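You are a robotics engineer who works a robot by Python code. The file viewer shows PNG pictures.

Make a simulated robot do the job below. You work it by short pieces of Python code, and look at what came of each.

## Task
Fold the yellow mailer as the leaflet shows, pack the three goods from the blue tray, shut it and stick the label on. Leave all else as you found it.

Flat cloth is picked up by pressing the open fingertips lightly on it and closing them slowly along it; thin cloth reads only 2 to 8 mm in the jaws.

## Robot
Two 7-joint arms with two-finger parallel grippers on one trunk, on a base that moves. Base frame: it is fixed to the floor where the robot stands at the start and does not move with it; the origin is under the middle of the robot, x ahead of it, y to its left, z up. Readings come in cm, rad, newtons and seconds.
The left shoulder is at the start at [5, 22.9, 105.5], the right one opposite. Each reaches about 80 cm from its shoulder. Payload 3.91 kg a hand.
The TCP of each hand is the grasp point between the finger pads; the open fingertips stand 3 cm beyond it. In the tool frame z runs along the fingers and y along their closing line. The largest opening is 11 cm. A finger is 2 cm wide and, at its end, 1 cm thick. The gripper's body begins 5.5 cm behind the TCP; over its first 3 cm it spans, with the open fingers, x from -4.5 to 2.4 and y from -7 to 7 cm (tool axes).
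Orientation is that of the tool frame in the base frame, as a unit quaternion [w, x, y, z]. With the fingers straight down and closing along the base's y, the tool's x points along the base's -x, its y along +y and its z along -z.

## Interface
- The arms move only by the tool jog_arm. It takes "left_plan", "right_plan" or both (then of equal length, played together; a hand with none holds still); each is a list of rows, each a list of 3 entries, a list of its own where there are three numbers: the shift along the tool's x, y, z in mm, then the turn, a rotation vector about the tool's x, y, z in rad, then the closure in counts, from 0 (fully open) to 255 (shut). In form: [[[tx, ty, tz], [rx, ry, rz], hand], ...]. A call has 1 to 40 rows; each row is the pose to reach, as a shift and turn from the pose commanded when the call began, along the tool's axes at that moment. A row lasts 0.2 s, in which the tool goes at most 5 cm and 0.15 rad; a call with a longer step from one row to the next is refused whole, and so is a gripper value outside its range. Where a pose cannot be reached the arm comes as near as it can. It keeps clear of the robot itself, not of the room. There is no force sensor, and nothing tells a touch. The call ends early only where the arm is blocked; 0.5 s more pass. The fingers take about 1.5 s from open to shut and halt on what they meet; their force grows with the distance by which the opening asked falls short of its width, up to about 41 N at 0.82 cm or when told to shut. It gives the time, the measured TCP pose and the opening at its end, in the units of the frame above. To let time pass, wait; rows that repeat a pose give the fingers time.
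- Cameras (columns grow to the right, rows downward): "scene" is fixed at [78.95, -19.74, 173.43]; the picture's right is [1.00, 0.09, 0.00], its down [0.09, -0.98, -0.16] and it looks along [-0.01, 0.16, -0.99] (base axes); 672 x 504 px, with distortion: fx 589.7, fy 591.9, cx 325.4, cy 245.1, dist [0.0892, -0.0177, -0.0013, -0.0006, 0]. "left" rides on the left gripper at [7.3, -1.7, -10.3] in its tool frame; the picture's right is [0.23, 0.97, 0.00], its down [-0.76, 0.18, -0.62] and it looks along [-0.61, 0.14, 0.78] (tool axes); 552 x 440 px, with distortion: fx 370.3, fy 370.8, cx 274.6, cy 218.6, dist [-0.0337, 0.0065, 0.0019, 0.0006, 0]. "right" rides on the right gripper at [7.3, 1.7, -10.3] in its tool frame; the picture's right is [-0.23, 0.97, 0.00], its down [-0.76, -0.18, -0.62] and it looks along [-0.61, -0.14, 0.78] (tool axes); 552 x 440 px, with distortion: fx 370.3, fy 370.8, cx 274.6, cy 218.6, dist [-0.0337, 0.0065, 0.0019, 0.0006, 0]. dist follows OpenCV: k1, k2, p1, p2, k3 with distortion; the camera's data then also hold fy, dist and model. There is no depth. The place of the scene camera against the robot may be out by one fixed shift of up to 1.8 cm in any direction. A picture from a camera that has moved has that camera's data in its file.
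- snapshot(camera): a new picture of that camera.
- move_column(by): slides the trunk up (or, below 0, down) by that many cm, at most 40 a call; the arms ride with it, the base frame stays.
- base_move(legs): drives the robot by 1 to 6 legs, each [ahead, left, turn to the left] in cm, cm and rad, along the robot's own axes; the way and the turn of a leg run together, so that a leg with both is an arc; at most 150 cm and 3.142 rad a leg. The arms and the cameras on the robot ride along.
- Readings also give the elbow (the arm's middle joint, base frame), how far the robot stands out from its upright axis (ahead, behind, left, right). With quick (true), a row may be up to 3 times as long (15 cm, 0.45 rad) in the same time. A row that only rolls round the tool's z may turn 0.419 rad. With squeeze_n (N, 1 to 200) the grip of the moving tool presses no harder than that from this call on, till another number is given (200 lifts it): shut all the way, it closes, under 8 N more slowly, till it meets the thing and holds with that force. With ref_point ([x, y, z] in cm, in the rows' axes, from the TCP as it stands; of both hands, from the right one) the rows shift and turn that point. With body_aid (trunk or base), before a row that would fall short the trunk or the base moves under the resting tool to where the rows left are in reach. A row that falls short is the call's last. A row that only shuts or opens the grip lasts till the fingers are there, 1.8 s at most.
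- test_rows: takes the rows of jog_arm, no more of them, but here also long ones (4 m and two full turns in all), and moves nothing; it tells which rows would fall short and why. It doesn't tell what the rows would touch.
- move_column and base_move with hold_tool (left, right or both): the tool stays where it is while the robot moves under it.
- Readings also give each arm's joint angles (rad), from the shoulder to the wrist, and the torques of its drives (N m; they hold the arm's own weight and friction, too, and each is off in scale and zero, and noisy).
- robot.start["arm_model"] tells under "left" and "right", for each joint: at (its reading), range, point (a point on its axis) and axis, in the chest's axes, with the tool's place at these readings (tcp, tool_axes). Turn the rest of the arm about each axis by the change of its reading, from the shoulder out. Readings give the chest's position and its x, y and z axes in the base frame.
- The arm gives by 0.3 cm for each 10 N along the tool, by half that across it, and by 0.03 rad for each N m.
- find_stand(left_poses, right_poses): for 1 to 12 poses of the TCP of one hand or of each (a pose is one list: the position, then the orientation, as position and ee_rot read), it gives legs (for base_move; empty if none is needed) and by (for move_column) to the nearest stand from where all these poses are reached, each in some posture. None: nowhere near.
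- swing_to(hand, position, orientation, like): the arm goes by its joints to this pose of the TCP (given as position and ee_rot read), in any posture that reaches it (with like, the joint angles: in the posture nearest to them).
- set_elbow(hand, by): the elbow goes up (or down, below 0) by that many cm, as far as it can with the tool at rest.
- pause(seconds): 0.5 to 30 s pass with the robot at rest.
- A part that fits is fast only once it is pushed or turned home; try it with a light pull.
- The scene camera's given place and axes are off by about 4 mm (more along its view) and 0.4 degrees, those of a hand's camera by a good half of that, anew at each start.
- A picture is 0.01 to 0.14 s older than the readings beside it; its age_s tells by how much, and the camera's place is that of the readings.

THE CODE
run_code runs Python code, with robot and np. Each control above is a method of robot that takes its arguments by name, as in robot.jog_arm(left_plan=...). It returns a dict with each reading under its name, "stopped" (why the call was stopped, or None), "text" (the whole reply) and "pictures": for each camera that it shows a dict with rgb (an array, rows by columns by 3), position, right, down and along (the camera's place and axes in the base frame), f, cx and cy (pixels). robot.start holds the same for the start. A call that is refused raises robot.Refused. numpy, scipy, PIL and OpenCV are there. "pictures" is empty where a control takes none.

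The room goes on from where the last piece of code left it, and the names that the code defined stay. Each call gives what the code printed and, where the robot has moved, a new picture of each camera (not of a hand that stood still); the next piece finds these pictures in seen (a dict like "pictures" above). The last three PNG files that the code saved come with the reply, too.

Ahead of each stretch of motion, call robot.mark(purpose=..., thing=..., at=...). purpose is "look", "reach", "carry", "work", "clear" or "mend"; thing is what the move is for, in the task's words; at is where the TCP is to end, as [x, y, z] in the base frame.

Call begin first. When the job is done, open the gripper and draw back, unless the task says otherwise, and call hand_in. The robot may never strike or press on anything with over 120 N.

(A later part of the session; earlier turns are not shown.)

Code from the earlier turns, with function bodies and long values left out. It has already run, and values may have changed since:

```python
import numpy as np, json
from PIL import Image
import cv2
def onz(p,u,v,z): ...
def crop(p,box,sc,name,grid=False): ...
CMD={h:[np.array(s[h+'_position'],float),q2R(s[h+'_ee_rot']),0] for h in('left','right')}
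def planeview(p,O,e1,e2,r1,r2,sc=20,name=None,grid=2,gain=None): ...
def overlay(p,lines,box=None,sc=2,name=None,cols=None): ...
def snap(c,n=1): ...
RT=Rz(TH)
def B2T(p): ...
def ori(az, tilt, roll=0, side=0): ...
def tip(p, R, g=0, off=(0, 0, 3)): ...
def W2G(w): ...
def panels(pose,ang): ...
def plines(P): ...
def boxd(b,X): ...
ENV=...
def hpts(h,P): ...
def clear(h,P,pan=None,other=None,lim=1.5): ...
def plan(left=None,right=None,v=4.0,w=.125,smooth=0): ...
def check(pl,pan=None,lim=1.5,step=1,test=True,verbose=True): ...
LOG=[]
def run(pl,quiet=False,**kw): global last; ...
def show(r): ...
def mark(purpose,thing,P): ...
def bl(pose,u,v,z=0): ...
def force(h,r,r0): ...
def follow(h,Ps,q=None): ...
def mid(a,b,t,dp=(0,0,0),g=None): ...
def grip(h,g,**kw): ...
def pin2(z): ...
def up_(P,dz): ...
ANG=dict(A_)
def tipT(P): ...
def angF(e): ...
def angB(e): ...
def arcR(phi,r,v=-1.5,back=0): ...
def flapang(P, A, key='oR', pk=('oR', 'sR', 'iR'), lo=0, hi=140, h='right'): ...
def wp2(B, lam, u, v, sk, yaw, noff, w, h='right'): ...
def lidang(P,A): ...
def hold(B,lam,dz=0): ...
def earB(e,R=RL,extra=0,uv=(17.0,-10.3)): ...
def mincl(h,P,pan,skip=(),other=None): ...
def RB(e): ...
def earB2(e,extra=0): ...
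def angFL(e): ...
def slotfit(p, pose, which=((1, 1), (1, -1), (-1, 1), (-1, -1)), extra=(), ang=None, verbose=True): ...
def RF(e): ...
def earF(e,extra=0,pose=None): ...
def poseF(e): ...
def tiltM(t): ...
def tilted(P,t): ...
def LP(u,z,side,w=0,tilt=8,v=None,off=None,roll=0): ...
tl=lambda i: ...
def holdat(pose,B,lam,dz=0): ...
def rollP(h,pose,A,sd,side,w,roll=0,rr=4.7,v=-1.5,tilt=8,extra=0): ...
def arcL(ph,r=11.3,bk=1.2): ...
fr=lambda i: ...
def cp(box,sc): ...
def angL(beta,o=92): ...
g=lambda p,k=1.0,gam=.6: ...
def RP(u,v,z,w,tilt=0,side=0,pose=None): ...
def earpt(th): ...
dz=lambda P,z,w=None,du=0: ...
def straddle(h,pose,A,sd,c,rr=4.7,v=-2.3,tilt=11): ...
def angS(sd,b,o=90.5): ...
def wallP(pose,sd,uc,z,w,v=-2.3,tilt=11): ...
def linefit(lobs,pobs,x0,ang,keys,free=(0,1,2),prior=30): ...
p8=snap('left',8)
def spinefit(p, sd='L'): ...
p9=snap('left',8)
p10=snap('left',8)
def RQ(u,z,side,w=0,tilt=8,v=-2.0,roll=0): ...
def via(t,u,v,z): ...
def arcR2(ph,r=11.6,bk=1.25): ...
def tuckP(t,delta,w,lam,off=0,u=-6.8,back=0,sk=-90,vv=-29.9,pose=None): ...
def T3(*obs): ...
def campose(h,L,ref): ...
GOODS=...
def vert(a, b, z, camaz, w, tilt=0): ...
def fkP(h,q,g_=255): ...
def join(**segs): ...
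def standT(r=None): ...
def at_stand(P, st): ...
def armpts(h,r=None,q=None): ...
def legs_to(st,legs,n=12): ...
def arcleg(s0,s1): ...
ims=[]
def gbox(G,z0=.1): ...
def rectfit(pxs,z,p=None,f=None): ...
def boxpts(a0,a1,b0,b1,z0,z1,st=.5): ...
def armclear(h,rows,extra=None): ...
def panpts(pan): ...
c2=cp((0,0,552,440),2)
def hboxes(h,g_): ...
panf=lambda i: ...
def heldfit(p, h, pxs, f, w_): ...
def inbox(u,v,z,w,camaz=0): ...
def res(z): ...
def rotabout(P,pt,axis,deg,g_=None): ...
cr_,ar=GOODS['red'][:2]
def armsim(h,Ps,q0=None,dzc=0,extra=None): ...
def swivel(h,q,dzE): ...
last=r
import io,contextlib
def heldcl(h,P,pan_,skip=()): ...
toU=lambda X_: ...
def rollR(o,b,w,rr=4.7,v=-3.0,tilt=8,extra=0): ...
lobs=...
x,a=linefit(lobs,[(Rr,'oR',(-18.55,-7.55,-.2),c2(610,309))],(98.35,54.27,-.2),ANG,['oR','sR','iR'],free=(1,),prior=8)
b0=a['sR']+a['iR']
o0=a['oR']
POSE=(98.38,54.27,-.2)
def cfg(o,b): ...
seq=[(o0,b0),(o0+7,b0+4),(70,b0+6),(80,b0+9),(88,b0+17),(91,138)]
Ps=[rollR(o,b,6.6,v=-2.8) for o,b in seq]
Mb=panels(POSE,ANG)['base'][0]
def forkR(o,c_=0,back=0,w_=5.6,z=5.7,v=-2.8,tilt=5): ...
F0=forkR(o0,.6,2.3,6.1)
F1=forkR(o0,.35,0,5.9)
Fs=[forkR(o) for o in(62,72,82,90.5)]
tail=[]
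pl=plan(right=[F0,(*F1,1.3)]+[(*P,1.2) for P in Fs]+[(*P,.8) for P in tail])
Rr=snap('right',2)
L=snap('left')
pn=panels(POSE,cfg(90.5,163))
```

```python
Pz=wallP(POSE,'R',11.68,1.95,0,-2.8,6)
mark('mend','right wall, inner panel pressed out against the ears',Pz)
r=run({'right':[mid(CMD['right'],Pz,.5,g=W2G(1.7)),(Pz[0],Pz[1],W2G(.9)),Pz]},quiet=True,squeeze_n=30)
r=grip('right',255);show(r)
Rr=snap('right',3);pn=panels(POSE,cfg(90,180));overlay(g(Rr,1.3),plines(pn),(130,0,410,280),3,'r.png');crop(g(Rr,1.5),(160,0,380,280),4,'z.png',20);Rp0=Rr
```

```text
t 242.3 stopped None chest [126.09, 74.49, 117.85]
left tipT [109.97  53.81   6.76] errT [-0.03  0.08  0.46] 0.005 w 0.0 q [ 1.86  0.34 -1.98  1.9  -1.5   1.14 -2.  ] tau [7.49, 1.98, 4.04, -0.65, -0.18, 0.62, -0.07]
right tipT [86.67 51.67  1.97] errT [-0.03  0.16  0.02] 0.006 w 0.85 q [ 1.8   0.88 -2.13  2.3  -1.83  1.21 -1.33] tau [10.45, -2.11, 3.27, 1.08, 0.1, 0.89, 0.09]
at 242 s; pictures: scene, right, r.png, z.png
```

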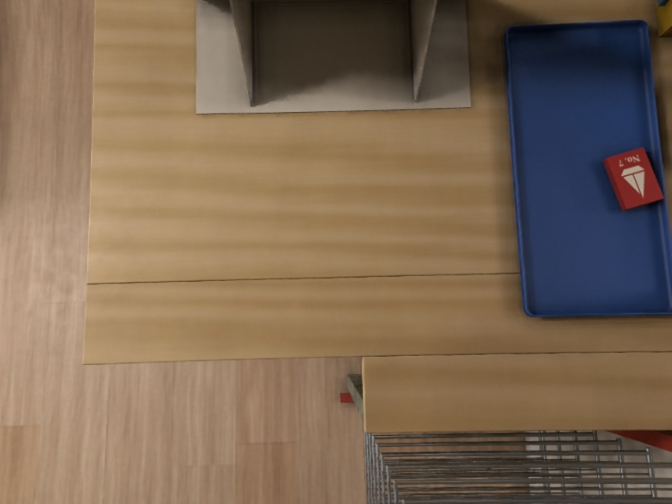

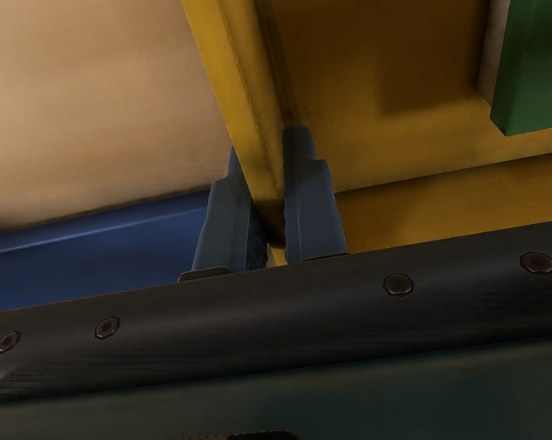

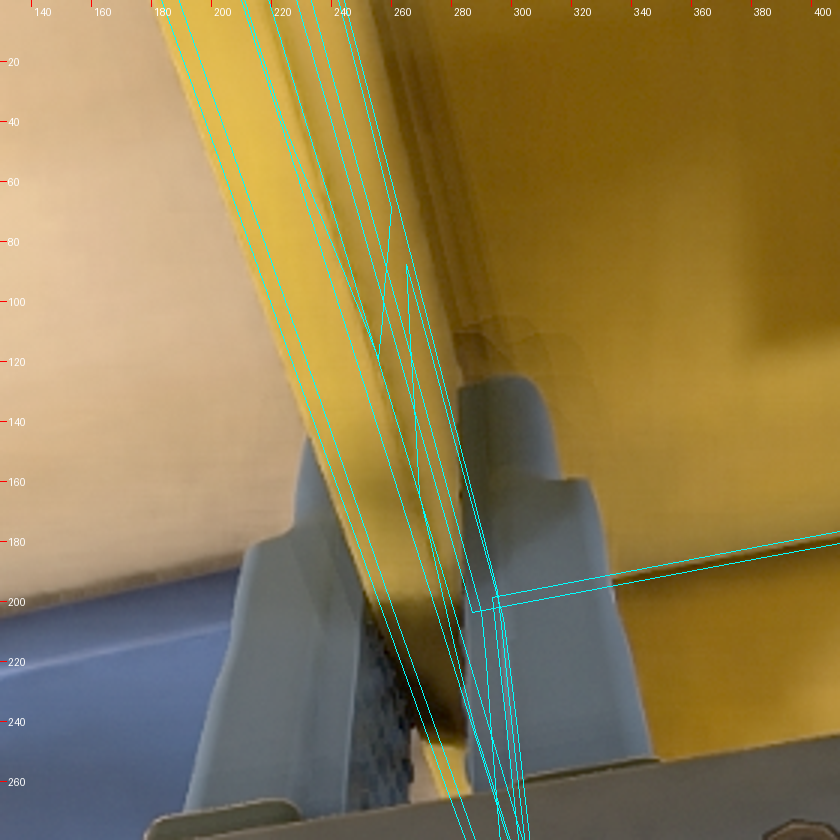

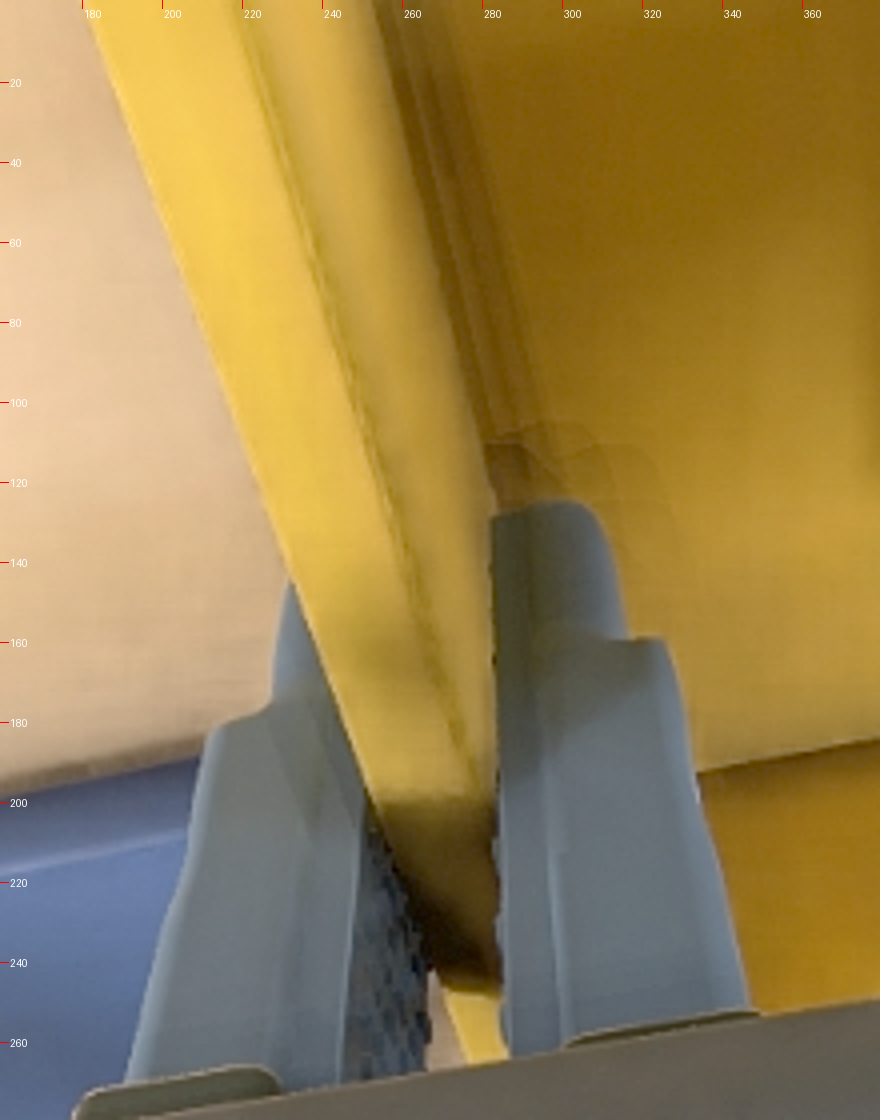

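```python
ANG.update(oR=90,sR=90,iR=90);pan=panels(POSE,ANG)
ENV['goods']=boxpts(95.5,106.1,50.9,58.3,0,3.05)
def handcl(h,P,other):
    X_=(hpts('left' if h=='right' else 'right',other)-P[0])@P[1].as_matrix();return min((round(float(boxd(b,X_).min()),1),k) for k,b in hboxes(h,P[2]).items())
def pressL(az,tl_,rl,v,z=6.8,u=-11.5):
    R_=ori(az,tl_,rl);C=np.array([[sx,sy*.8,3] for sx in(-1,1) for sy in(-1,1)]);zz=R_.apply(C)[:,2];wgt=np.exp(-(zz-zz.min())/.12);off=(C*wgt[:,None]).sum(0)/wgt.sum()
    return tip(bl(POSE,u,v,z),R_,255,off)
res=[]
for az in(170,185,200,215,230):
  for tl_ in(45,53,61):
    for rl in(-60,-90,-120,-150,180):
      for v in(2.2,4.5):
        P=pressL(az,tl_,rl,v);c1=handcl('left',P,CMD['right']);
        if c1[0]<1.0:continue
        c3=mincl('left',P,pan,skip=('sR','iR','oR','eFR','eBR'))
        if c3[0]<1.0:continue
        res.append((round(np.degrees((CMD['left'][1].inv()*P[1]).magnitude())),az,tl_,rl,v,c1,c3))
res.sort()
for r_ in res[:14]:print(r_,follow('left',[pressL(*r_[1:5])])[0])
```

```text
(123, 200, 61, 180, 4.5, (1.3, 'body'), (1.4, 'body/F')) (array([ 1.18,  0.35, -1.7 ,  2.1 , -2.38,  0.51,  0.42]), np.float64(0.4), np.float64(0.002))
at 242 s; pictures: none, as the robot has not moved
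```

```python
res=[]
for az in(195,205,215,225,235):
  for tl_ in(56,64,72,80):
    for rl in(30,0,-30,180,-150):
      for v in(4.0,6.0):
        P=pressL(az,tl_,rl,v);c1=handcl('left',P,CMD['right'])
        if c1[0]<.9:continue
        c3=mincl('left',P,pan,skip=('sR','iR','oR','eFR','eBR'))
        if c3[0]<.6:continue
        res.append((round(np.degrees((CMD['left'][1].inv()*P[1]).magnitude())),az,tl_,rl,v,c1,c3))
res.sort()
for r_ in res[:22]:print(r_,follow('left',[pressL(*r_[1:5])])[0])
```

```text
(59, 235, 64, -30, 6.0, (1.0, 'body'), (1.2, 'f+/F')) (array([ 1.98, -0.37, -2.13,  2.28, -2.83,  1.28, -0.33]), np.float64(0.62), np.float64(0.114))
(67, 235, 64, 0, 6.0, (1.2, 'body'), (1.0, 'f-/F')) (array([ 1.98, -0.37, -2.14,  2.28, -2.83,  1.28, -0.85]), np.float64(0.31), np.float64(0.119))
(67, 235, 72, -30, 6.0, (2.0, 'f-b'), (0.9, 'f+b/F')) (array([ 2.12, -0.37, -2.15,  2.33, -2.83,  1.27, -0.19]), np.float64(0.68), np.float64(0.239))
(69, 225, 72, -30, 6.0, (1.9, 'body'), (0.9, 'f+b/F')) (array([-0.16,  0.06, -0.9 ,  2.26, -2.83,  0.9 , -2.97]), np.float64(0.82), np.float64(0.066))
(72, 225, 64, 0, 6.0, (1.0, 'body'), (1.0, 'f-/F')) (array([ 0.3 ,  0.21, -1.13,  2.27, -2.83,  1.07, -2.97]), np.float64(0.66), np.float64(0.108))
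(74, 235, 72, 0, 6.0, (2.4, 'body'), (0.8, 'f-/F')) (array([ 2.12, -0.37, -2.16,  2.33, -2.83,  1.27, -0.72]), np.float64(0.54), np.float64(0.245))
(78, 215, 64, 0, 6.0, (1.0, 'body'), (1.0, 'f-/F')) (array([ 0.72,  0.34, -1.45,  2.25, -2.83,  0.88, -2.62]), np.float64(0.36), np.float64(0.001))
(78, 225, 72, 0, 4.0, (0.9, 'body'), (1.4, 'f-b/F')) (array([ 0.31,  0.27, -1.14,  2.2 , -2.83,  0.81, -2.97]), np.float64(0.62), np.float64(0.094))
(78, 225, 72, 0, 6.0, (2.3, 'body'), (0.8, 'f-/F')) (array([ 0.28,  0.3 , -1.14,  2.26, -2.83,  0.82, -2.97]), np.float64(0.62), np.float64(0.117))
(80, 195, 72, -30, 4.0, (1.2, 'body'), (1.3, 'rear/F')) (array([ 1.25,  0.38, -1.84,  2.02, -2.51,  0.12, -2.11]), np.float64(0.09), np.float64(0.0))
(80, 195, 72, -30, 6.0, (1.6, 'f-b'), (1.0, 'rear/F')) (array([ 1.21,  0.41, -1.83,  2.09, -2.62,  0.18, -2.04]), np.float64(0.1), np.float64(0.0))
(81, 235, 80, 0, 6.0, (3.2, 'f+b'), (0.6, 'f-/F')) (array([ 2.15, -0.37, -2.15,  2.36, -2.83,  1.34, -0.68]), np.float64(0.43), np.float64(0.349))
(84, 215, 72, 0, 4.0, (1.1, 'body'), (1.5, 'f-b/F')) (array([ 0.57,  0.36, -1.35,  2.18, -2.83,  0.67, -2.78]), np.float64(0.39), np.float64(0.002))
(84, 215, 72, 0, 6.0, (2.2, 'body'), (0.8, 'f-/F')) (array([ 0.43,  0.36, -1.28,  2.24, -2.83,  0.72, -2.9 ]), np.float64(0.43), np.float64(0.001))
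(85, 205, 64, 0, 6.0, (1.1, 'body'), (1.0, 'f-/F')) (array([ 1.23,  0.35, -1.81,  2.19, -2.83,  0.53, -2.25]), np.float64(0.17), np.float64(0.0))
(89, 235, 72, 30, 6.0, (1.6, 'f+b'), (0.9, 'f-/F')) (array([ 2.13, -0.37, -2.16,  2.33, -2.83,  1.26, -1.23]), np.float64(0.5), np.float64(0.241))
(90, 205, 72, 0, 4.0, (1.5, 'body'), (1.6, 'cam/F')) (array([ 1.02,  0.41, -1.69,  2.11, -2.83,  0.38, -2.45]), np.float64(0.18), np.float64(0.0))
(90, 205, 72, 0, 6.0, (2.3, 'body'), (0.9, 'f-/F')) (array([ 0.95,  0.43, -1.66,  2.17, -2.83,  0.43, -2.5 ]), np.float64(0.22), np.float64(0.002))
(94, 235, 80, 30, 4.0, (1.6, 'body'), (0.6, 'f-b/F')) (array([ 2.16, -0.37, -2.17,  2.31, -2.83,  1.3 , -1.19]), np.float64(0.46), np.float64(0.349))
(94, 235, 80, 30, 6.0, (2.3, 'f+b'), (0.6, 'f-/F')) (array([ 2.14, -0.37, -2.15,  2.36, -2.83,  1.36, -1.2 ]), np.float64(0.55), np.float64(0.349))
(96, 195, 72, 0, 6.0, (2.0, 'body'), (0.9, 'f-/F')) (array([ 1.25,  0.4 , -1.87,  2.08, -2.83,  0.15, -2.33]), np.float64(0.1), np.float64(0.0))
(96, 225, 72, 30, 4.0, (0.9, 'body'), (1.3, 'f-b/F')) (array([ 0.82,  0.35, -1.45,  2.21, -2.83,  0.81, -2.97]), np.float64(0.48), np.float64(0.175))
at 242 s; pictures: none, as the robot has not moved
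```

```python
def strip(p,rows=(5,40,80,120)):
    im=p['rgb'].astype(float).sum(2);o=[]
    for y in rows:
        row=cv2.GaussianBlur(im[y-1:y+2].mean(0)[None],(0,0),.8)[0];x0=int(160+y*.3);o.append(row[x0:x0+110])
    return np.array(o)
Pd=dz(Pz,-1.3)
mark('mend','right wall, tabs drawn down into the slots',Pd)
r=run({'right':[Pz,Pz,mid(Pz,Pd,.35),mid(Pz,Pd,.7),Pd,Pd]},squeeze_n=12)
print(force('right',r,LOG[-2]))
Rr=snap('right',3);Rp1=Rr
a_=Image.fromarray(g(Rp0,1.5)['rgb']).crop((160,0,330,270)).resize((680,1080),Image.BICUBIC);b_=Image.fromarray(g(Rr,1.5)['rgb']).crop((160,0,330,270)).resize((680,1080),Image.BICUBIC)
Image.fromarray(np.hstack([a_,b_])).save('z.png')
```

```text
t 244.1 stopped None chest [126.08, 74.57, 117.83]
left tipT [109.94  53.78   6.57] errT [-0.06  0.05  0.27] 0.004 w 0.0 q [ 1.86  0.34 -1.99  1.9  -1.5   1.14 -2.  ] tau [8.06, 1.16, 5.21, -1.5, -0.13, 0.3, -0.08]
right tipT [86.7  51.74  1.22] errT [-0.    0.24  0.57] 0.007 w 0.98 q [ 1.78  0.88 -2.14  2.29 -1.86  1.2  -1.32] tau [6.31, -1.87, 0.41, 0.38, -0.05, 0.03, -0.03]
[  2.1  -1.1 -15.2]
at 244 s; pictures: scene, right, z.png
```

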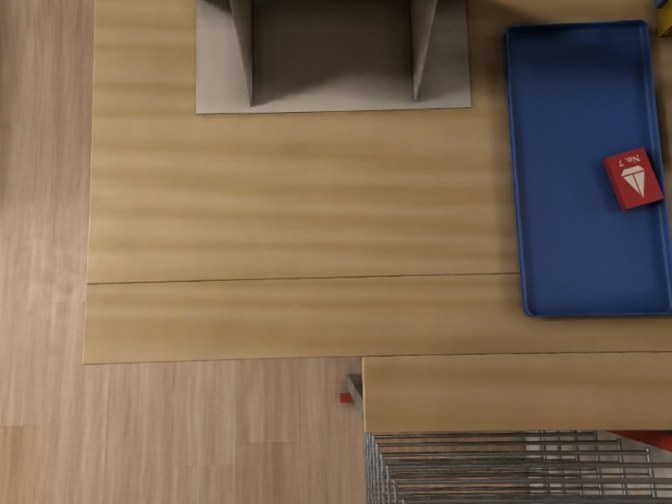

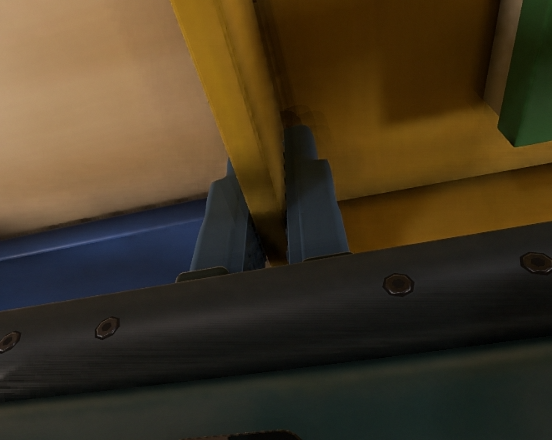

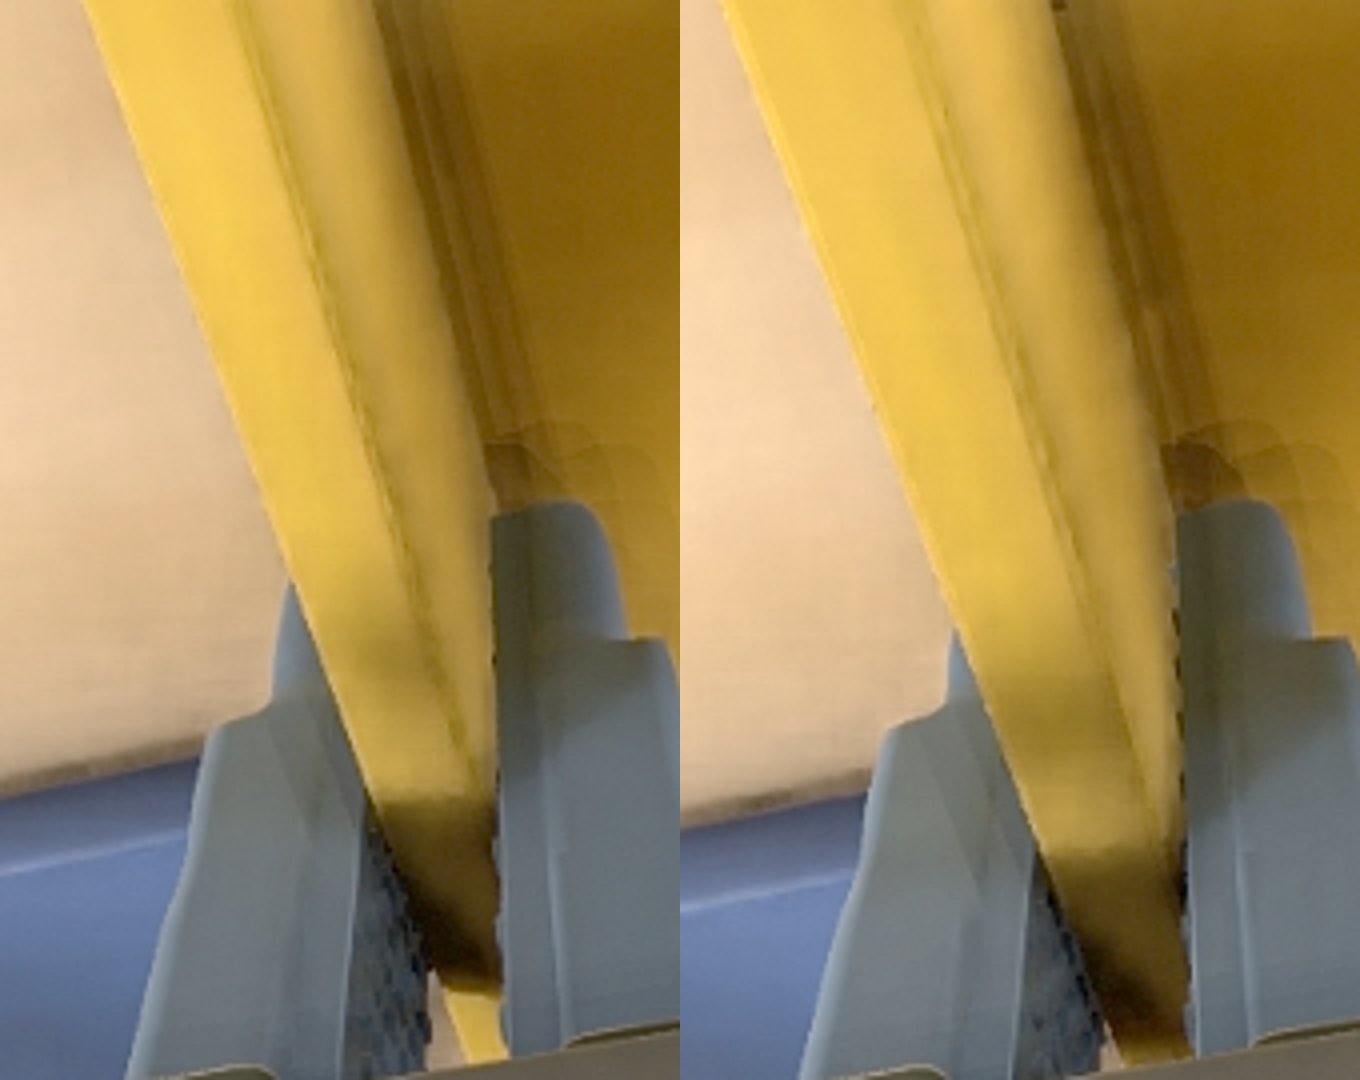

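```python
import matplotlib
matplotlib.use('Agg');import matplotlib.pyplot as plt
L=snap('left',4)
fig,ax=plt.subplots(2,1,figsize=(12,9))
def prof(p,M,k,v0,v1,z=6.7):
    im=planeview(p,(M@[0,0,z,1])[:3],k*M[:3,0],M[:3,1],(10.2,13),(v0,v1),100,None,0).astype(float);return np.arange(im.shape[1])/100+10.2,im.mean(0)
M_old=panels((5.05,11.88,93.37),ANG)['base'][0]
ims=[]
for nm,p,M,k,v0,v1 in[('R before',Rp0,Mb,-1,.5,2.5),('R after',Rp1,Mb,-1,.5,2.5),('L now',L,Mb,1,2,4),('p9',p9,M_old,1,1,3),('p10',p10,M_old,1,1,3),('p8',p8,M_old,1,1,3)]:
    u_,pr_=prof(p,M,k,v0,v1);bl_=pr_[:,2]/pr_[:,0];i0=np.argmax(np.gradient(cv2.GaussianBlur(bl_[None],(0,0),2)[0])[100:])+100;ax[0 if k<0 else 1].plot(u_-u_[i0],pr_[:,0]/pr_[i0-30,0],label=nm+' %.2f'%u_[i0])
    ims.append(planeview(g(p,1.4),(M@[0,0,6.7,1])[:3],k*M[:3,0],M[:3,1],(u_[i0]-1.8,u_[i0]+.3),(-1,4.5),100,None,0)[:540,:208])
for a_ in ax:a_.legend();a_.grid();a_.set_xlim(-1.8,.3)
plt.savefig('p.png');Image.fromarray(np.hstack(ims)).save('q.png')
```

```text
Traceback (most recent call last):
  File "code206", line 1, in <module>
    import matplotlib
ModuleNotFoundError: No module named 'matplotlib'
at 244 s; pictures: none, as the robot has not moved
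```

```python
L=snap('left',4)
def prof(p,M,k,v0,v1,z=6.7):
    im=planeview(p,(M@[0,0,z,1])[:3],k*M[:3,0],M[:3,1],(10.2,13),(v0,v1),100,None,0).astype(float);return np.arange(im.shape[1])/100+10.2,im.mean(0)
M_old=panels((5.05,11.88,93.37),ANG)['base'][0]
ims=[]
for nm,p,M,k,v0,v1 in[('R before',Rp0,Mb,-1,.5,2.5),('R after',Rp1,Mb,-1,.5,2.5),('L now',L,Mb,1,2,4),('p8',p8,M_old,1,1,3),('p9',p9,M_old,1,1,3),('p10',p10,M_old,1,1,3)]:
    u_,pr_=prof(p,M,k,v0,v1);bl_=pr_[:,2]/pr_[:,0];i0=np.argmax(np.gradient(cv2.GaussianBlur(bl_[None],(0,0),2)[0])[100:])+100
    print(nm,round(u_[i0],2),B2T(p['position']).round(1),(pr_[i0-130:i0:6,0]/pr_[i0-30,0]*100).round().astype(int))
    im=planeview(g(p,1.2),(M@[0,0,6.7,1])[:3],k*M[:3,0],M[:3,1],(u_[i0]-1.8,u_[i0]+.3),(-1,4.5),100,None,0)[:540,:208].astype(float)
    im=np.ascontiguousarray(np.clip((im-im[:,100:170].mean((0,1)))*3+150,0,255).astype(np.uint8))
    for x_ in range(0,208,10):cv2.line(im,(x_,0),(x_,12 if (180-x_)%50==0 else 5),(255,0,0),1)
    cv2.putText(im,nm,(5,30),0,.5,(0,0,255),1);ims.append(im)
Image.fromarray(np.hstack(ims)).save('q.png')
```

```text
R before 11.93 [88.5 60.2 14.6] [ 37  45  56  63  69  72  72  69  65  62  72  90  94  95  96  97  99 100
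 101 102 102 105]
R after 12.12 [88.3 60.2 14. ] [ 47  58  66  73  78  78  75  70  69  75  89  93  94  95  97  98 100 100
 100 100 101 107]
L now 11.89 [108.2  62.6  19.1] [ 35  45  58  70  80  85  86  83  82  83  87  91  94  96  97  99 100 100
 100 101 103 109]
p8 11.81 [-3.4 20.9 12.6] [ 23  27  31  35  39  42  43  42  44  71  91  96  98  98  99 100 100 100
 100 100 101  95]
p9 11.74 [-3.3 20.9 12.6] [ 24  27  31  36  40  43  43  43  43  69  90  96  99  99 100 101 100 100
  99  99 100  96]
p10 11.85 [-3.3 21.1 12.5] [ 35  35  36  40  41  41  41  41  65  90  97  99  98  99  99 100 100 100
 100 100  99  77]
at 244 s; pictures: q.png
```

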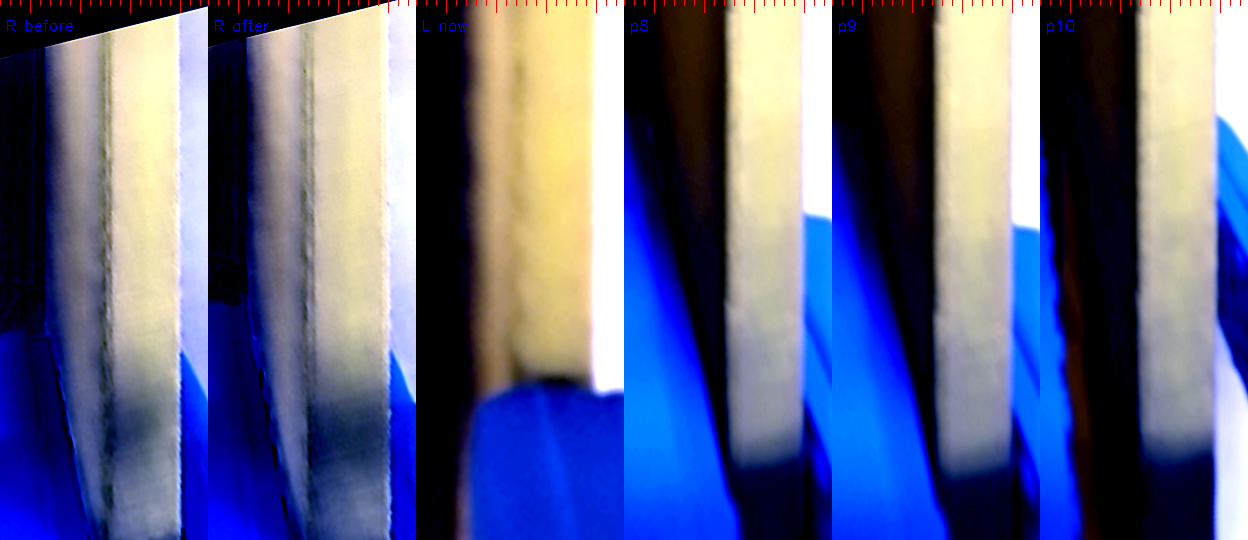

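```python
Po=dz(Pz,-.72,2.7)
r=run({'right':[(CMD['right'][0],CMD['right'][1],W2G(1.5)),Po]})
Rr=snap('right',3);Rp2=Rr;crop(g(Rr,1.6),(160,0,360,270),4,'z.png',20)
```

```text
t 245.7 stopped None chest [126.07, 74.5, 117.85]
left tipT [109.95  53.78   6.56] errT [-0.06  0.04  0.26] 0.004 w 0.0 q [ 1.86  0.34 -1.99  1.9  -1.5   1.15 -2.  ] tau [8.69, 1.4, 5.41, -1.46, -0.29, 0.13, -0.05]
right tipT [86.66 51.52  1.36] errT [-0.04  0.02  0.13] 0.007 w 2.67 q [ 1.78  0.88 -2.14  2.3  -1.86  1.2  -1.32] tau [10.89, -2.36, 4.48, 1.09, -0.15, -0.05, 0.02]
at 246 s; pictures: scene, right, z.png
```

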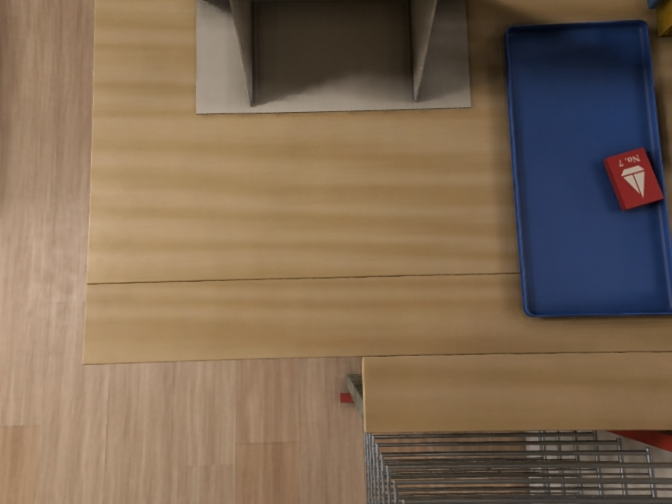

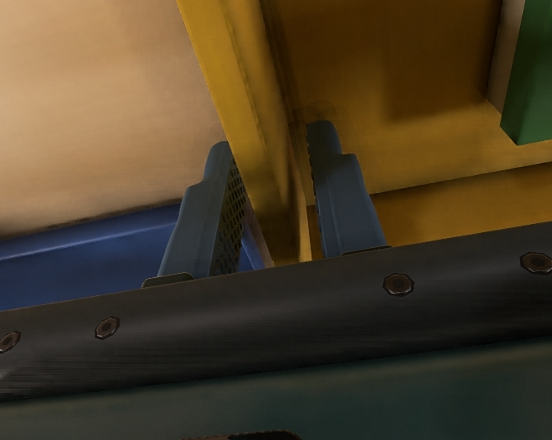

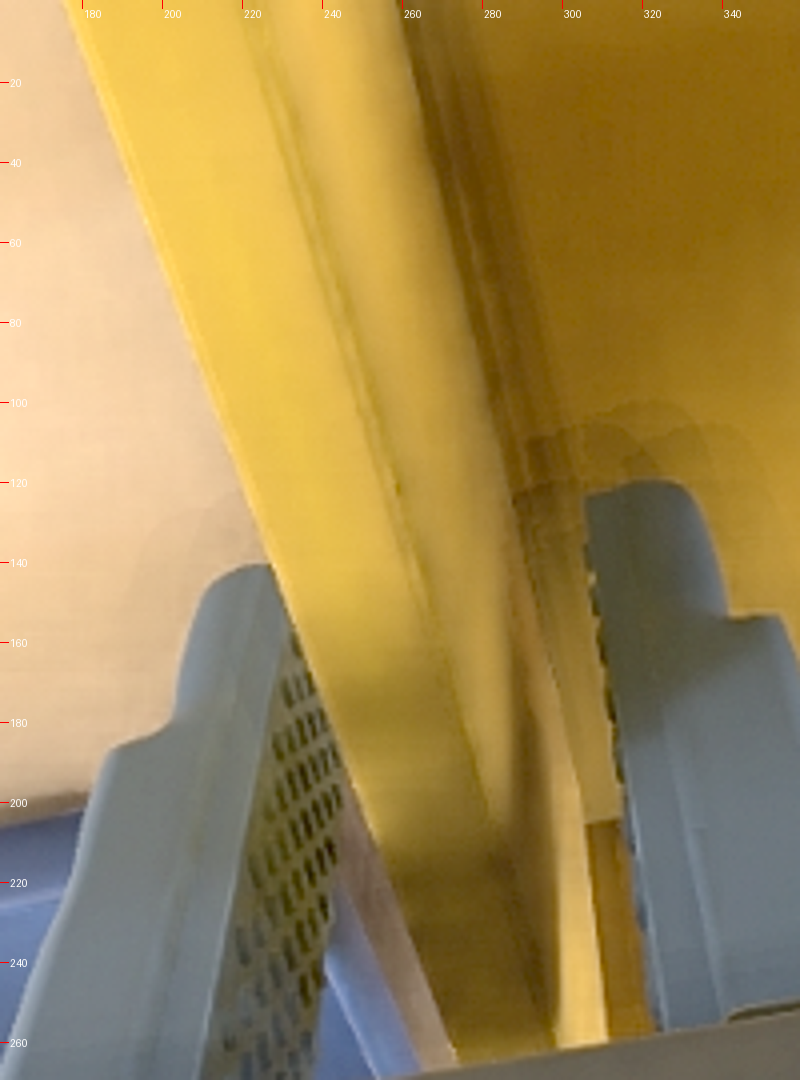

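```python
ims=[]
for nm,p in[('before',Rp0),('after',Rp1),('open',Rp2)]:
    u_,pr_=prof(p,Mb,-1,0,2.5);sm=lambda a_:cv2.GaussianBlur(a_[None],(0,0),1.2)[0]
    i0=np.argmax(np.gradient(sm(pr_[:,2]/pr_[:,0]))[100:])+100;i1=np.argmin(sm(pr_[:,0])[i0-90:i0-55])+i0-90
    im0=planeview(p,Mb[:3,3],-Mb[:3,0],Mb[:3,1],(10.2,12),(0,2.2),100,None,0).astype(float).mean(0);j=np.argmax(np.gradient(sm(im0[:,0])))
    print(nm,'outer',round(u_[i0],2),'crease',round(u_[i1],2),'width',round(u_[i0]-u_[i1],2),'foot',round(10.2+j/100,2))
    im=planeview(g(p,1.6),Mb[:3,3],-Mb[:3,0],Mb[:3,1],(9.7,12.7),(-7.5,3.2),90,None,0);ims.append(im)
Image.fromarray(np.hstack(ims)).save('q.png')
```

```text
before outer 11.96 crease 11.16 width 0.8 foot 11.14
after outer 12.12 crease 11.28 width 0.84 foot 11.27
open outer 12.13 crease 11.24 width 0.89 foot 11.1
at 246 s; pictures: q.png
```

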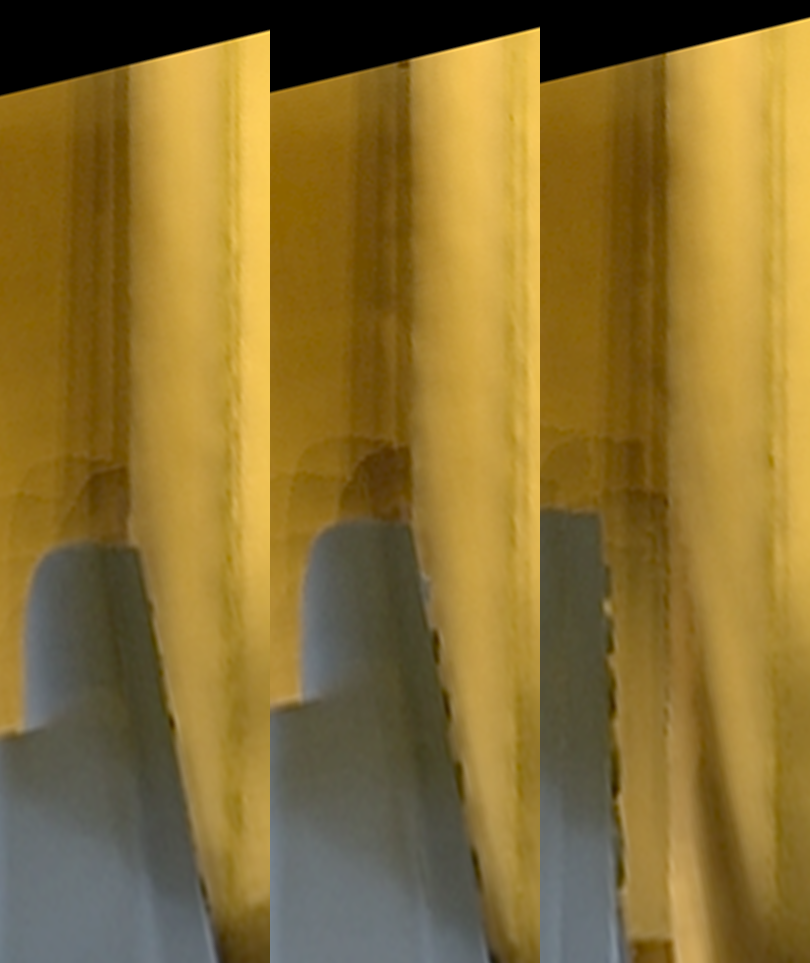

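```python
def topP(k,uc,z,w,v,side): return tip(bl(POSE,k*uc,v,z),ori(POSE[2]-90,5,0,side),W2G(w) if w>0 else 255)
for sd in(8,-8):print(sd,RT.inv().apply(topP(-1,11.2,7,0,0,sd)[1].apply([0,0,-1])).round(2))
sg=8 if RT.inv().apply(topP(-1,11.2,7,0,0,8)[1].apply([0,0,-1]))[0]>0 else -8
rows=[dz(Po,2.6),topP(-1,11.66,6.6,2.7,-2.0,0),topP(-1,11.5,7.9,2.6,-1.1,sg*.4),topP(-1,11.3,7.9,1.2,-.4,sg*.8),topP(-1,11.25,7.5,0,-.2,sg),topP(-1,11.25,6.9,0,-.2,sg),topP(-1,11.27,6.4,0,-.2,sg),topP(-1,11.33,5.85,0,-.2,sg),topP(-1,11.33,5.85,0,-.2,sg)]
print([mincl('right',P,pan,skip=('sR','iR','oR','eFR','eBR')) for P in rows])
mark('mend','right wall, top pressed down until the tabs click',rows[-1])
r0=last;r=run({'right':rows},squeeze_n=200);print(force('right',r,r0))
Rr=snap('right',3);Rp3=Rr;crop(g(Rr,1.6),(180,0,380,270),4,'z.png',20)
```

```text
8 [-0.14  0.09  0.99]
-8 [0.14 0.09 0.99]
[(1.5, 'wrist/tuck'), (1.7, 'wrist/tuck'), (2.8, 'wrist/tuck'), (3.3, 'wrist/tuck'), (3.5, 'wrist/tuck'), (3.5, 'wrist/tuck'), (3.5, 'wrist/tuck'), (3.6, 'wrist/tuck'), (3.6, 'wrist/tuck')]
t 247.7 stopped None chest [126.09, 74.67, 117.7]
left tipT [110.01  53.77   6.56] errT [-0.01  0.04  0.26] 0.001 w 0.0 q [ 1.86  0.34 -1.98  1.9  -1.5   1.15 -2.  ] tau [8.27, 1.67, 5.65, -1.06, 0.12, 0.2, -0.06]
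right tipT [87.22 54.22  6.49] errT [0.15 0.13 0.64] 0.009 w 0.0 q [ 1.91  0.75 -2.06  2.33 -1.61  1.38 -1.24] tau [4.86, -3.54, -0.05, 0.09, -0.06, -0.73, 0.15]
[  2.3  -2.2 -24.6]
at 248 s; pictures: scene, right, z.png
```

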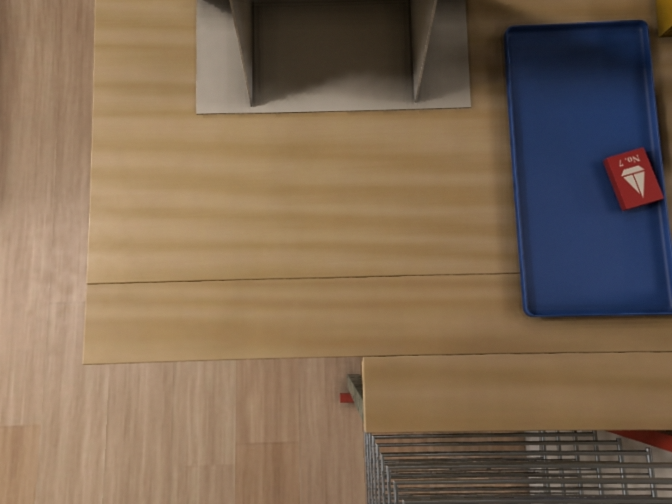

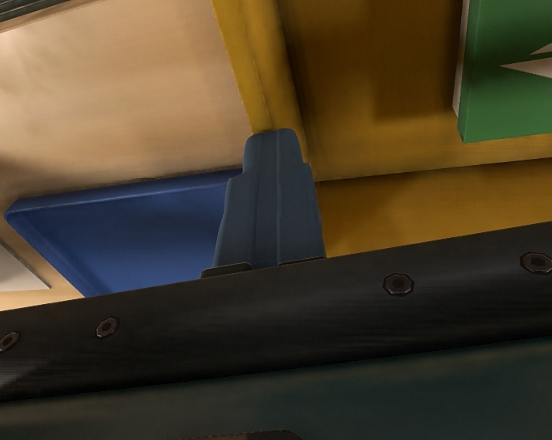

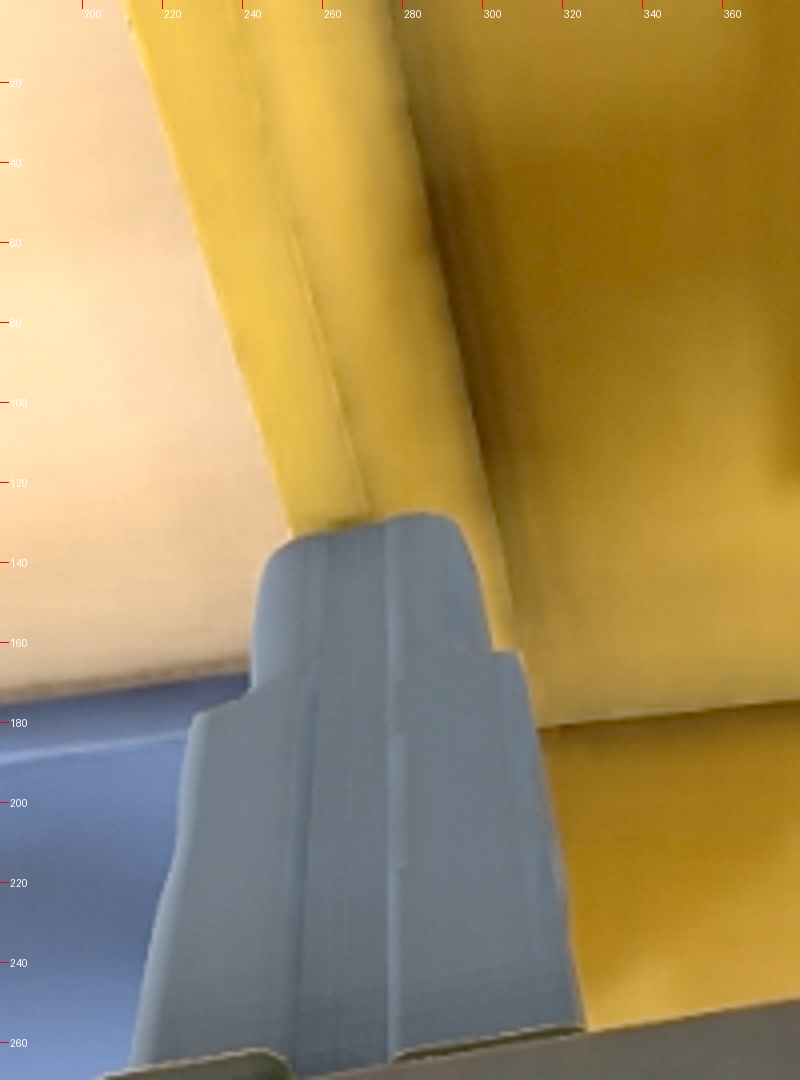

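```python
print('green',[toU(onz(Rp3,*p_,86.3+3.05)) for p_ in[(464,143),(482,0)]],'beige',[toU(onz(Rp3,*p_,86.3+1.5)) for p_ in[(455,112),(464,0)]])
E1=topP(-1,11.6,8.6,1.5,0,sg*.7);E2=vert(78,52.5,9.2,85,5,2);E3=vert(75,43,8.5,62,8,2);E4=vert(78.5,30,6,25,9.3,3);E5=vert(*cr_,3.8,ar-90,9.3,3);E6=vert(*cr_,.85,ar-90,9.2,3)
pr=plan(right=[(*E1,1.8),E2,E3,E4,E5,(*E6,1.4)],smooth=1)['right']
print([mincl('right',P,pan) for P in pr])
q_=armsim('right',[E1,E2,E3,E4,E5,E6],extra=panpts(pan))
LQ=[topP(1,11.5,7.0,0,-.3,-sg*.5),topP(1,11.25,7.0,0,-.2,-sg),topP(1,11.27,6.4,0,-.2,-sg),topP(1,11.33,5.85,0,-.2,-sg),topP(1,11.33,5.85,0,-.2,-sg),topP(1,11.33,5.85,0,-.2,-sg)]
print([mincl('left',P,pan,skip=('sL','iL','oL','eFL','eBL')) for P in LQ],RT.inv().apply(LQ[-1][1].apply([0,0,-1])).round(2))
```

```text
green [array([-3.03, -3.38,  3.05]), array([-3.03,  3.01,  3.05])] beige [array([-3.18, -2.56,  1.5 ]), array([-3.26,  2.63,  1.5 ])]
[(0.8, 'f+/iR'), (1.8, 'f+/iR'), (2.4, 'body/tuck'), (2.6, 'body/wR'), (-0.3, 'body/wR'), (-0.1, 'body/wR'), (0.7, 'body/wR'), (1.4, 'cam/wR'), (-0.2, 'cam/wR'), (1.0, 'cam/wR'), (4.3, 'cam/lid'), (5.0, 'f+/rim'), (3.9, 'f+/rim'), (2.6, 'f+/rim'), (1.4, 'f+/rim'), (1.2, 'f+/rim')]
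[86.8 54.3  8.6] easel 16.4 box 10.0 err 0.000 margin 0.15 elbow [61. 51. 39.] [ 1.96  0.81 -2.03  2.36 -1.55  1.39 -1.29]
[78.  52.5  9.2] easel 16.4 box 10.2 err 0.000 margin 0.09 elbow [49. 59. 35.] [ 2.05  1.3  -2.1   2.42 -1.57  1.44 -1.61]
[75.  43.   8.5] easel 12.3 box 13.4 err 0.002 margin 0.16 elbow [49. 58. 35.] [ 2.02  1.27 -2.11  2.07 -1.55  1.41 -1.53]
[78.5 30.   6. ] easel 10.7 box 13.4 err 0.000 margin 0.45 elbow [59. 51. 36.] [ 1.84  0.88 -2.1   1.46 -1.41  1.31 -1.14]
[80.1 24.9  3.8] easel 11.2 box 16.4 err 0.000 margin 0.48 elbow [64. 49. 34.] [ 1.72  0.71 -2.07  1.12 -1.33  1.29 -1.14]
[80.1 24.9  0.8] easel 10.9 box 14.9 err 0.000 margin 0.49 elbow [65. 48. 33.] [ 1.66  0.69 -2.08  1.09 -1.34  1.23 -1.14]
[(3.4, 'wrist/tuck'), (3.5, 'wrist/tuck'), (3.5, 'wrist/tuck'), (3.6, 'wrist/tuck'), (3.6, 'wrist/tuck'), (3.6, 'wrist/tuck')] [-0.14  0.09  0.99]
at 248 s; pictures: none, as the robot has not moved
```

```python
E2=vert(74,53,10,80,5,0);E3=vert(70.5,42,9.5,58,8,2);E4=vert(74.5,30,6.5,28,9.3,5);E5=vert(cr_[0]-.2,cr_[1]+.1,4,ar-90,9.3,4);E6=vert(*cr_,.85,ar-90,9.2,3)
pr=plan(right=[(*E1,1.8),E2,E3,E4,(*E5,3),(*E6,1.4)],smooth=1)['right']
cl=[mincl('right',P,pan) for P in pr];print(cl)
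buf=io.StringIO()
with contextlib.redirect_stdout(buf):armsim('right',[E1,E2,E3,E4,E5,E6],extra=panpts(pan))
print(buf.getvalue());ea=min(float(l.split('easel ')[1].split()[0]) for l in buf.getvalue().splitlines())
LUP=tip((114,56,11),ori(-88,6,0),255)
plf=[tuple(CMD['left'])]*2+LQ+[topP(1,11.3,7.2,0,-.2,-sg),topP(1,12,9,0,.3,-sg*.6),mid(topP(1,12,9,0,.3,-sg*.6),LUP,.6),LUP]
pl=join(left=plf,right=pr)
if ea>7 and min(c[0] for c in cl[2:-3])>1.5:
    mark('reach','red pack (left hand presses the left wall home)',E6)
    r=run(pl,squeeze_n=18)
    Rr=snap('right',2);L=snap('left',3);overlay(g(Rr),gbox(GOODS['red']),None,2,'r.png');overlay(g(L,1.4),plines(pan),None,2,'l.png')
```

```text
[(0.8, 'f+/iR'), (1.8, 'f+/iR'), (2.7, 'body/tuck'), (4.1, 'body/wR'), (3.0, 'body/wR'), (3.6, 'body/wR'), (3.7, 'body/wR'), (4.1, 'body/wR'), (3.7, 'cam/wR'), (1.8, 'cam/wR'), (2.5, 'cam/wR'), (5.7, 'cam/wR'), (7.2, 'f+/rim'), (5.6, 'f+/rim'), (4.0, 'f+/rim'), (2.6, 'f+/rim'), (1.5, 'f+/rim'), (1.2, 'f+/rim')]
[86.8 54.3  8.6] easel 16.4 box 10.0 err 0.000 margin 0.15 elbow [61. 51. 39.] [ 1.96  0.81 -2.03  2.36 -1.55  1.39 -1.29]
[74. 53. 10.] easel 16.5 box 10.4 err 0.000 margin 0.08 elbow [46. 63. 33.] [ 2.11  1.49 -2.1   2.43 -1.54  1.55 -1.68]
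[70.5 42.   9.5] easel 10.8 box 16.8 err 0.000 margin 0.18 elbow [47. 61. 34.] [ 2.07  1.39 -2.12  2.03 -1.55  1.48 -1.61]
[74.5 30.   6.5] easel 9.5 box 16.1 err 0.000 margin 0.43 elbow [57. 52. 36.] [ 1.88  0.97 -2.13  1.5  -1.45  1.32 -1.23]
[79.9 25.   4. ] easel 10.2 box 16.4 err 0.000 margin 0.45 elbow [64. 49. 35.] [ 1.74  0.71 -2.09  1.13 -1.34  1.29 -1.13]
[80.1 24.9  0.8] easel 10.9 box 14.9 err 0.001 margin 0.48 elbow [65. 48. 33.] [ 1.67  0.69 -2.09  1.1  -1.33  1.23 -1.14]

t 252.1 stopped None chest [126.0, 74.43, 117.49]
left tipT [114.21  55.98  11.1 ] errT [ 0.2  -0.01  0.1 ] 0.003 w 0.0 q [ 1.98  0.51 -1.96  2.02 -1.41  1.22 -2.04] tau [8.76, 0.03, 7.0, -1.41, -0.1, -0.01, -0.05]
right tipT [79.96 25.11  0.87] errT [-0.15  0.21  0.02] 0.004 w 9.22 q [ 1.68  0.7  -2.08  1.12 -1.34  1.24 -1.13] tau [16.94, -1.55, 4.38, -0.65, -0.08, -0.08, 0.11]
at 252 s; pictures: scene, right, left, r.png, l.png
```

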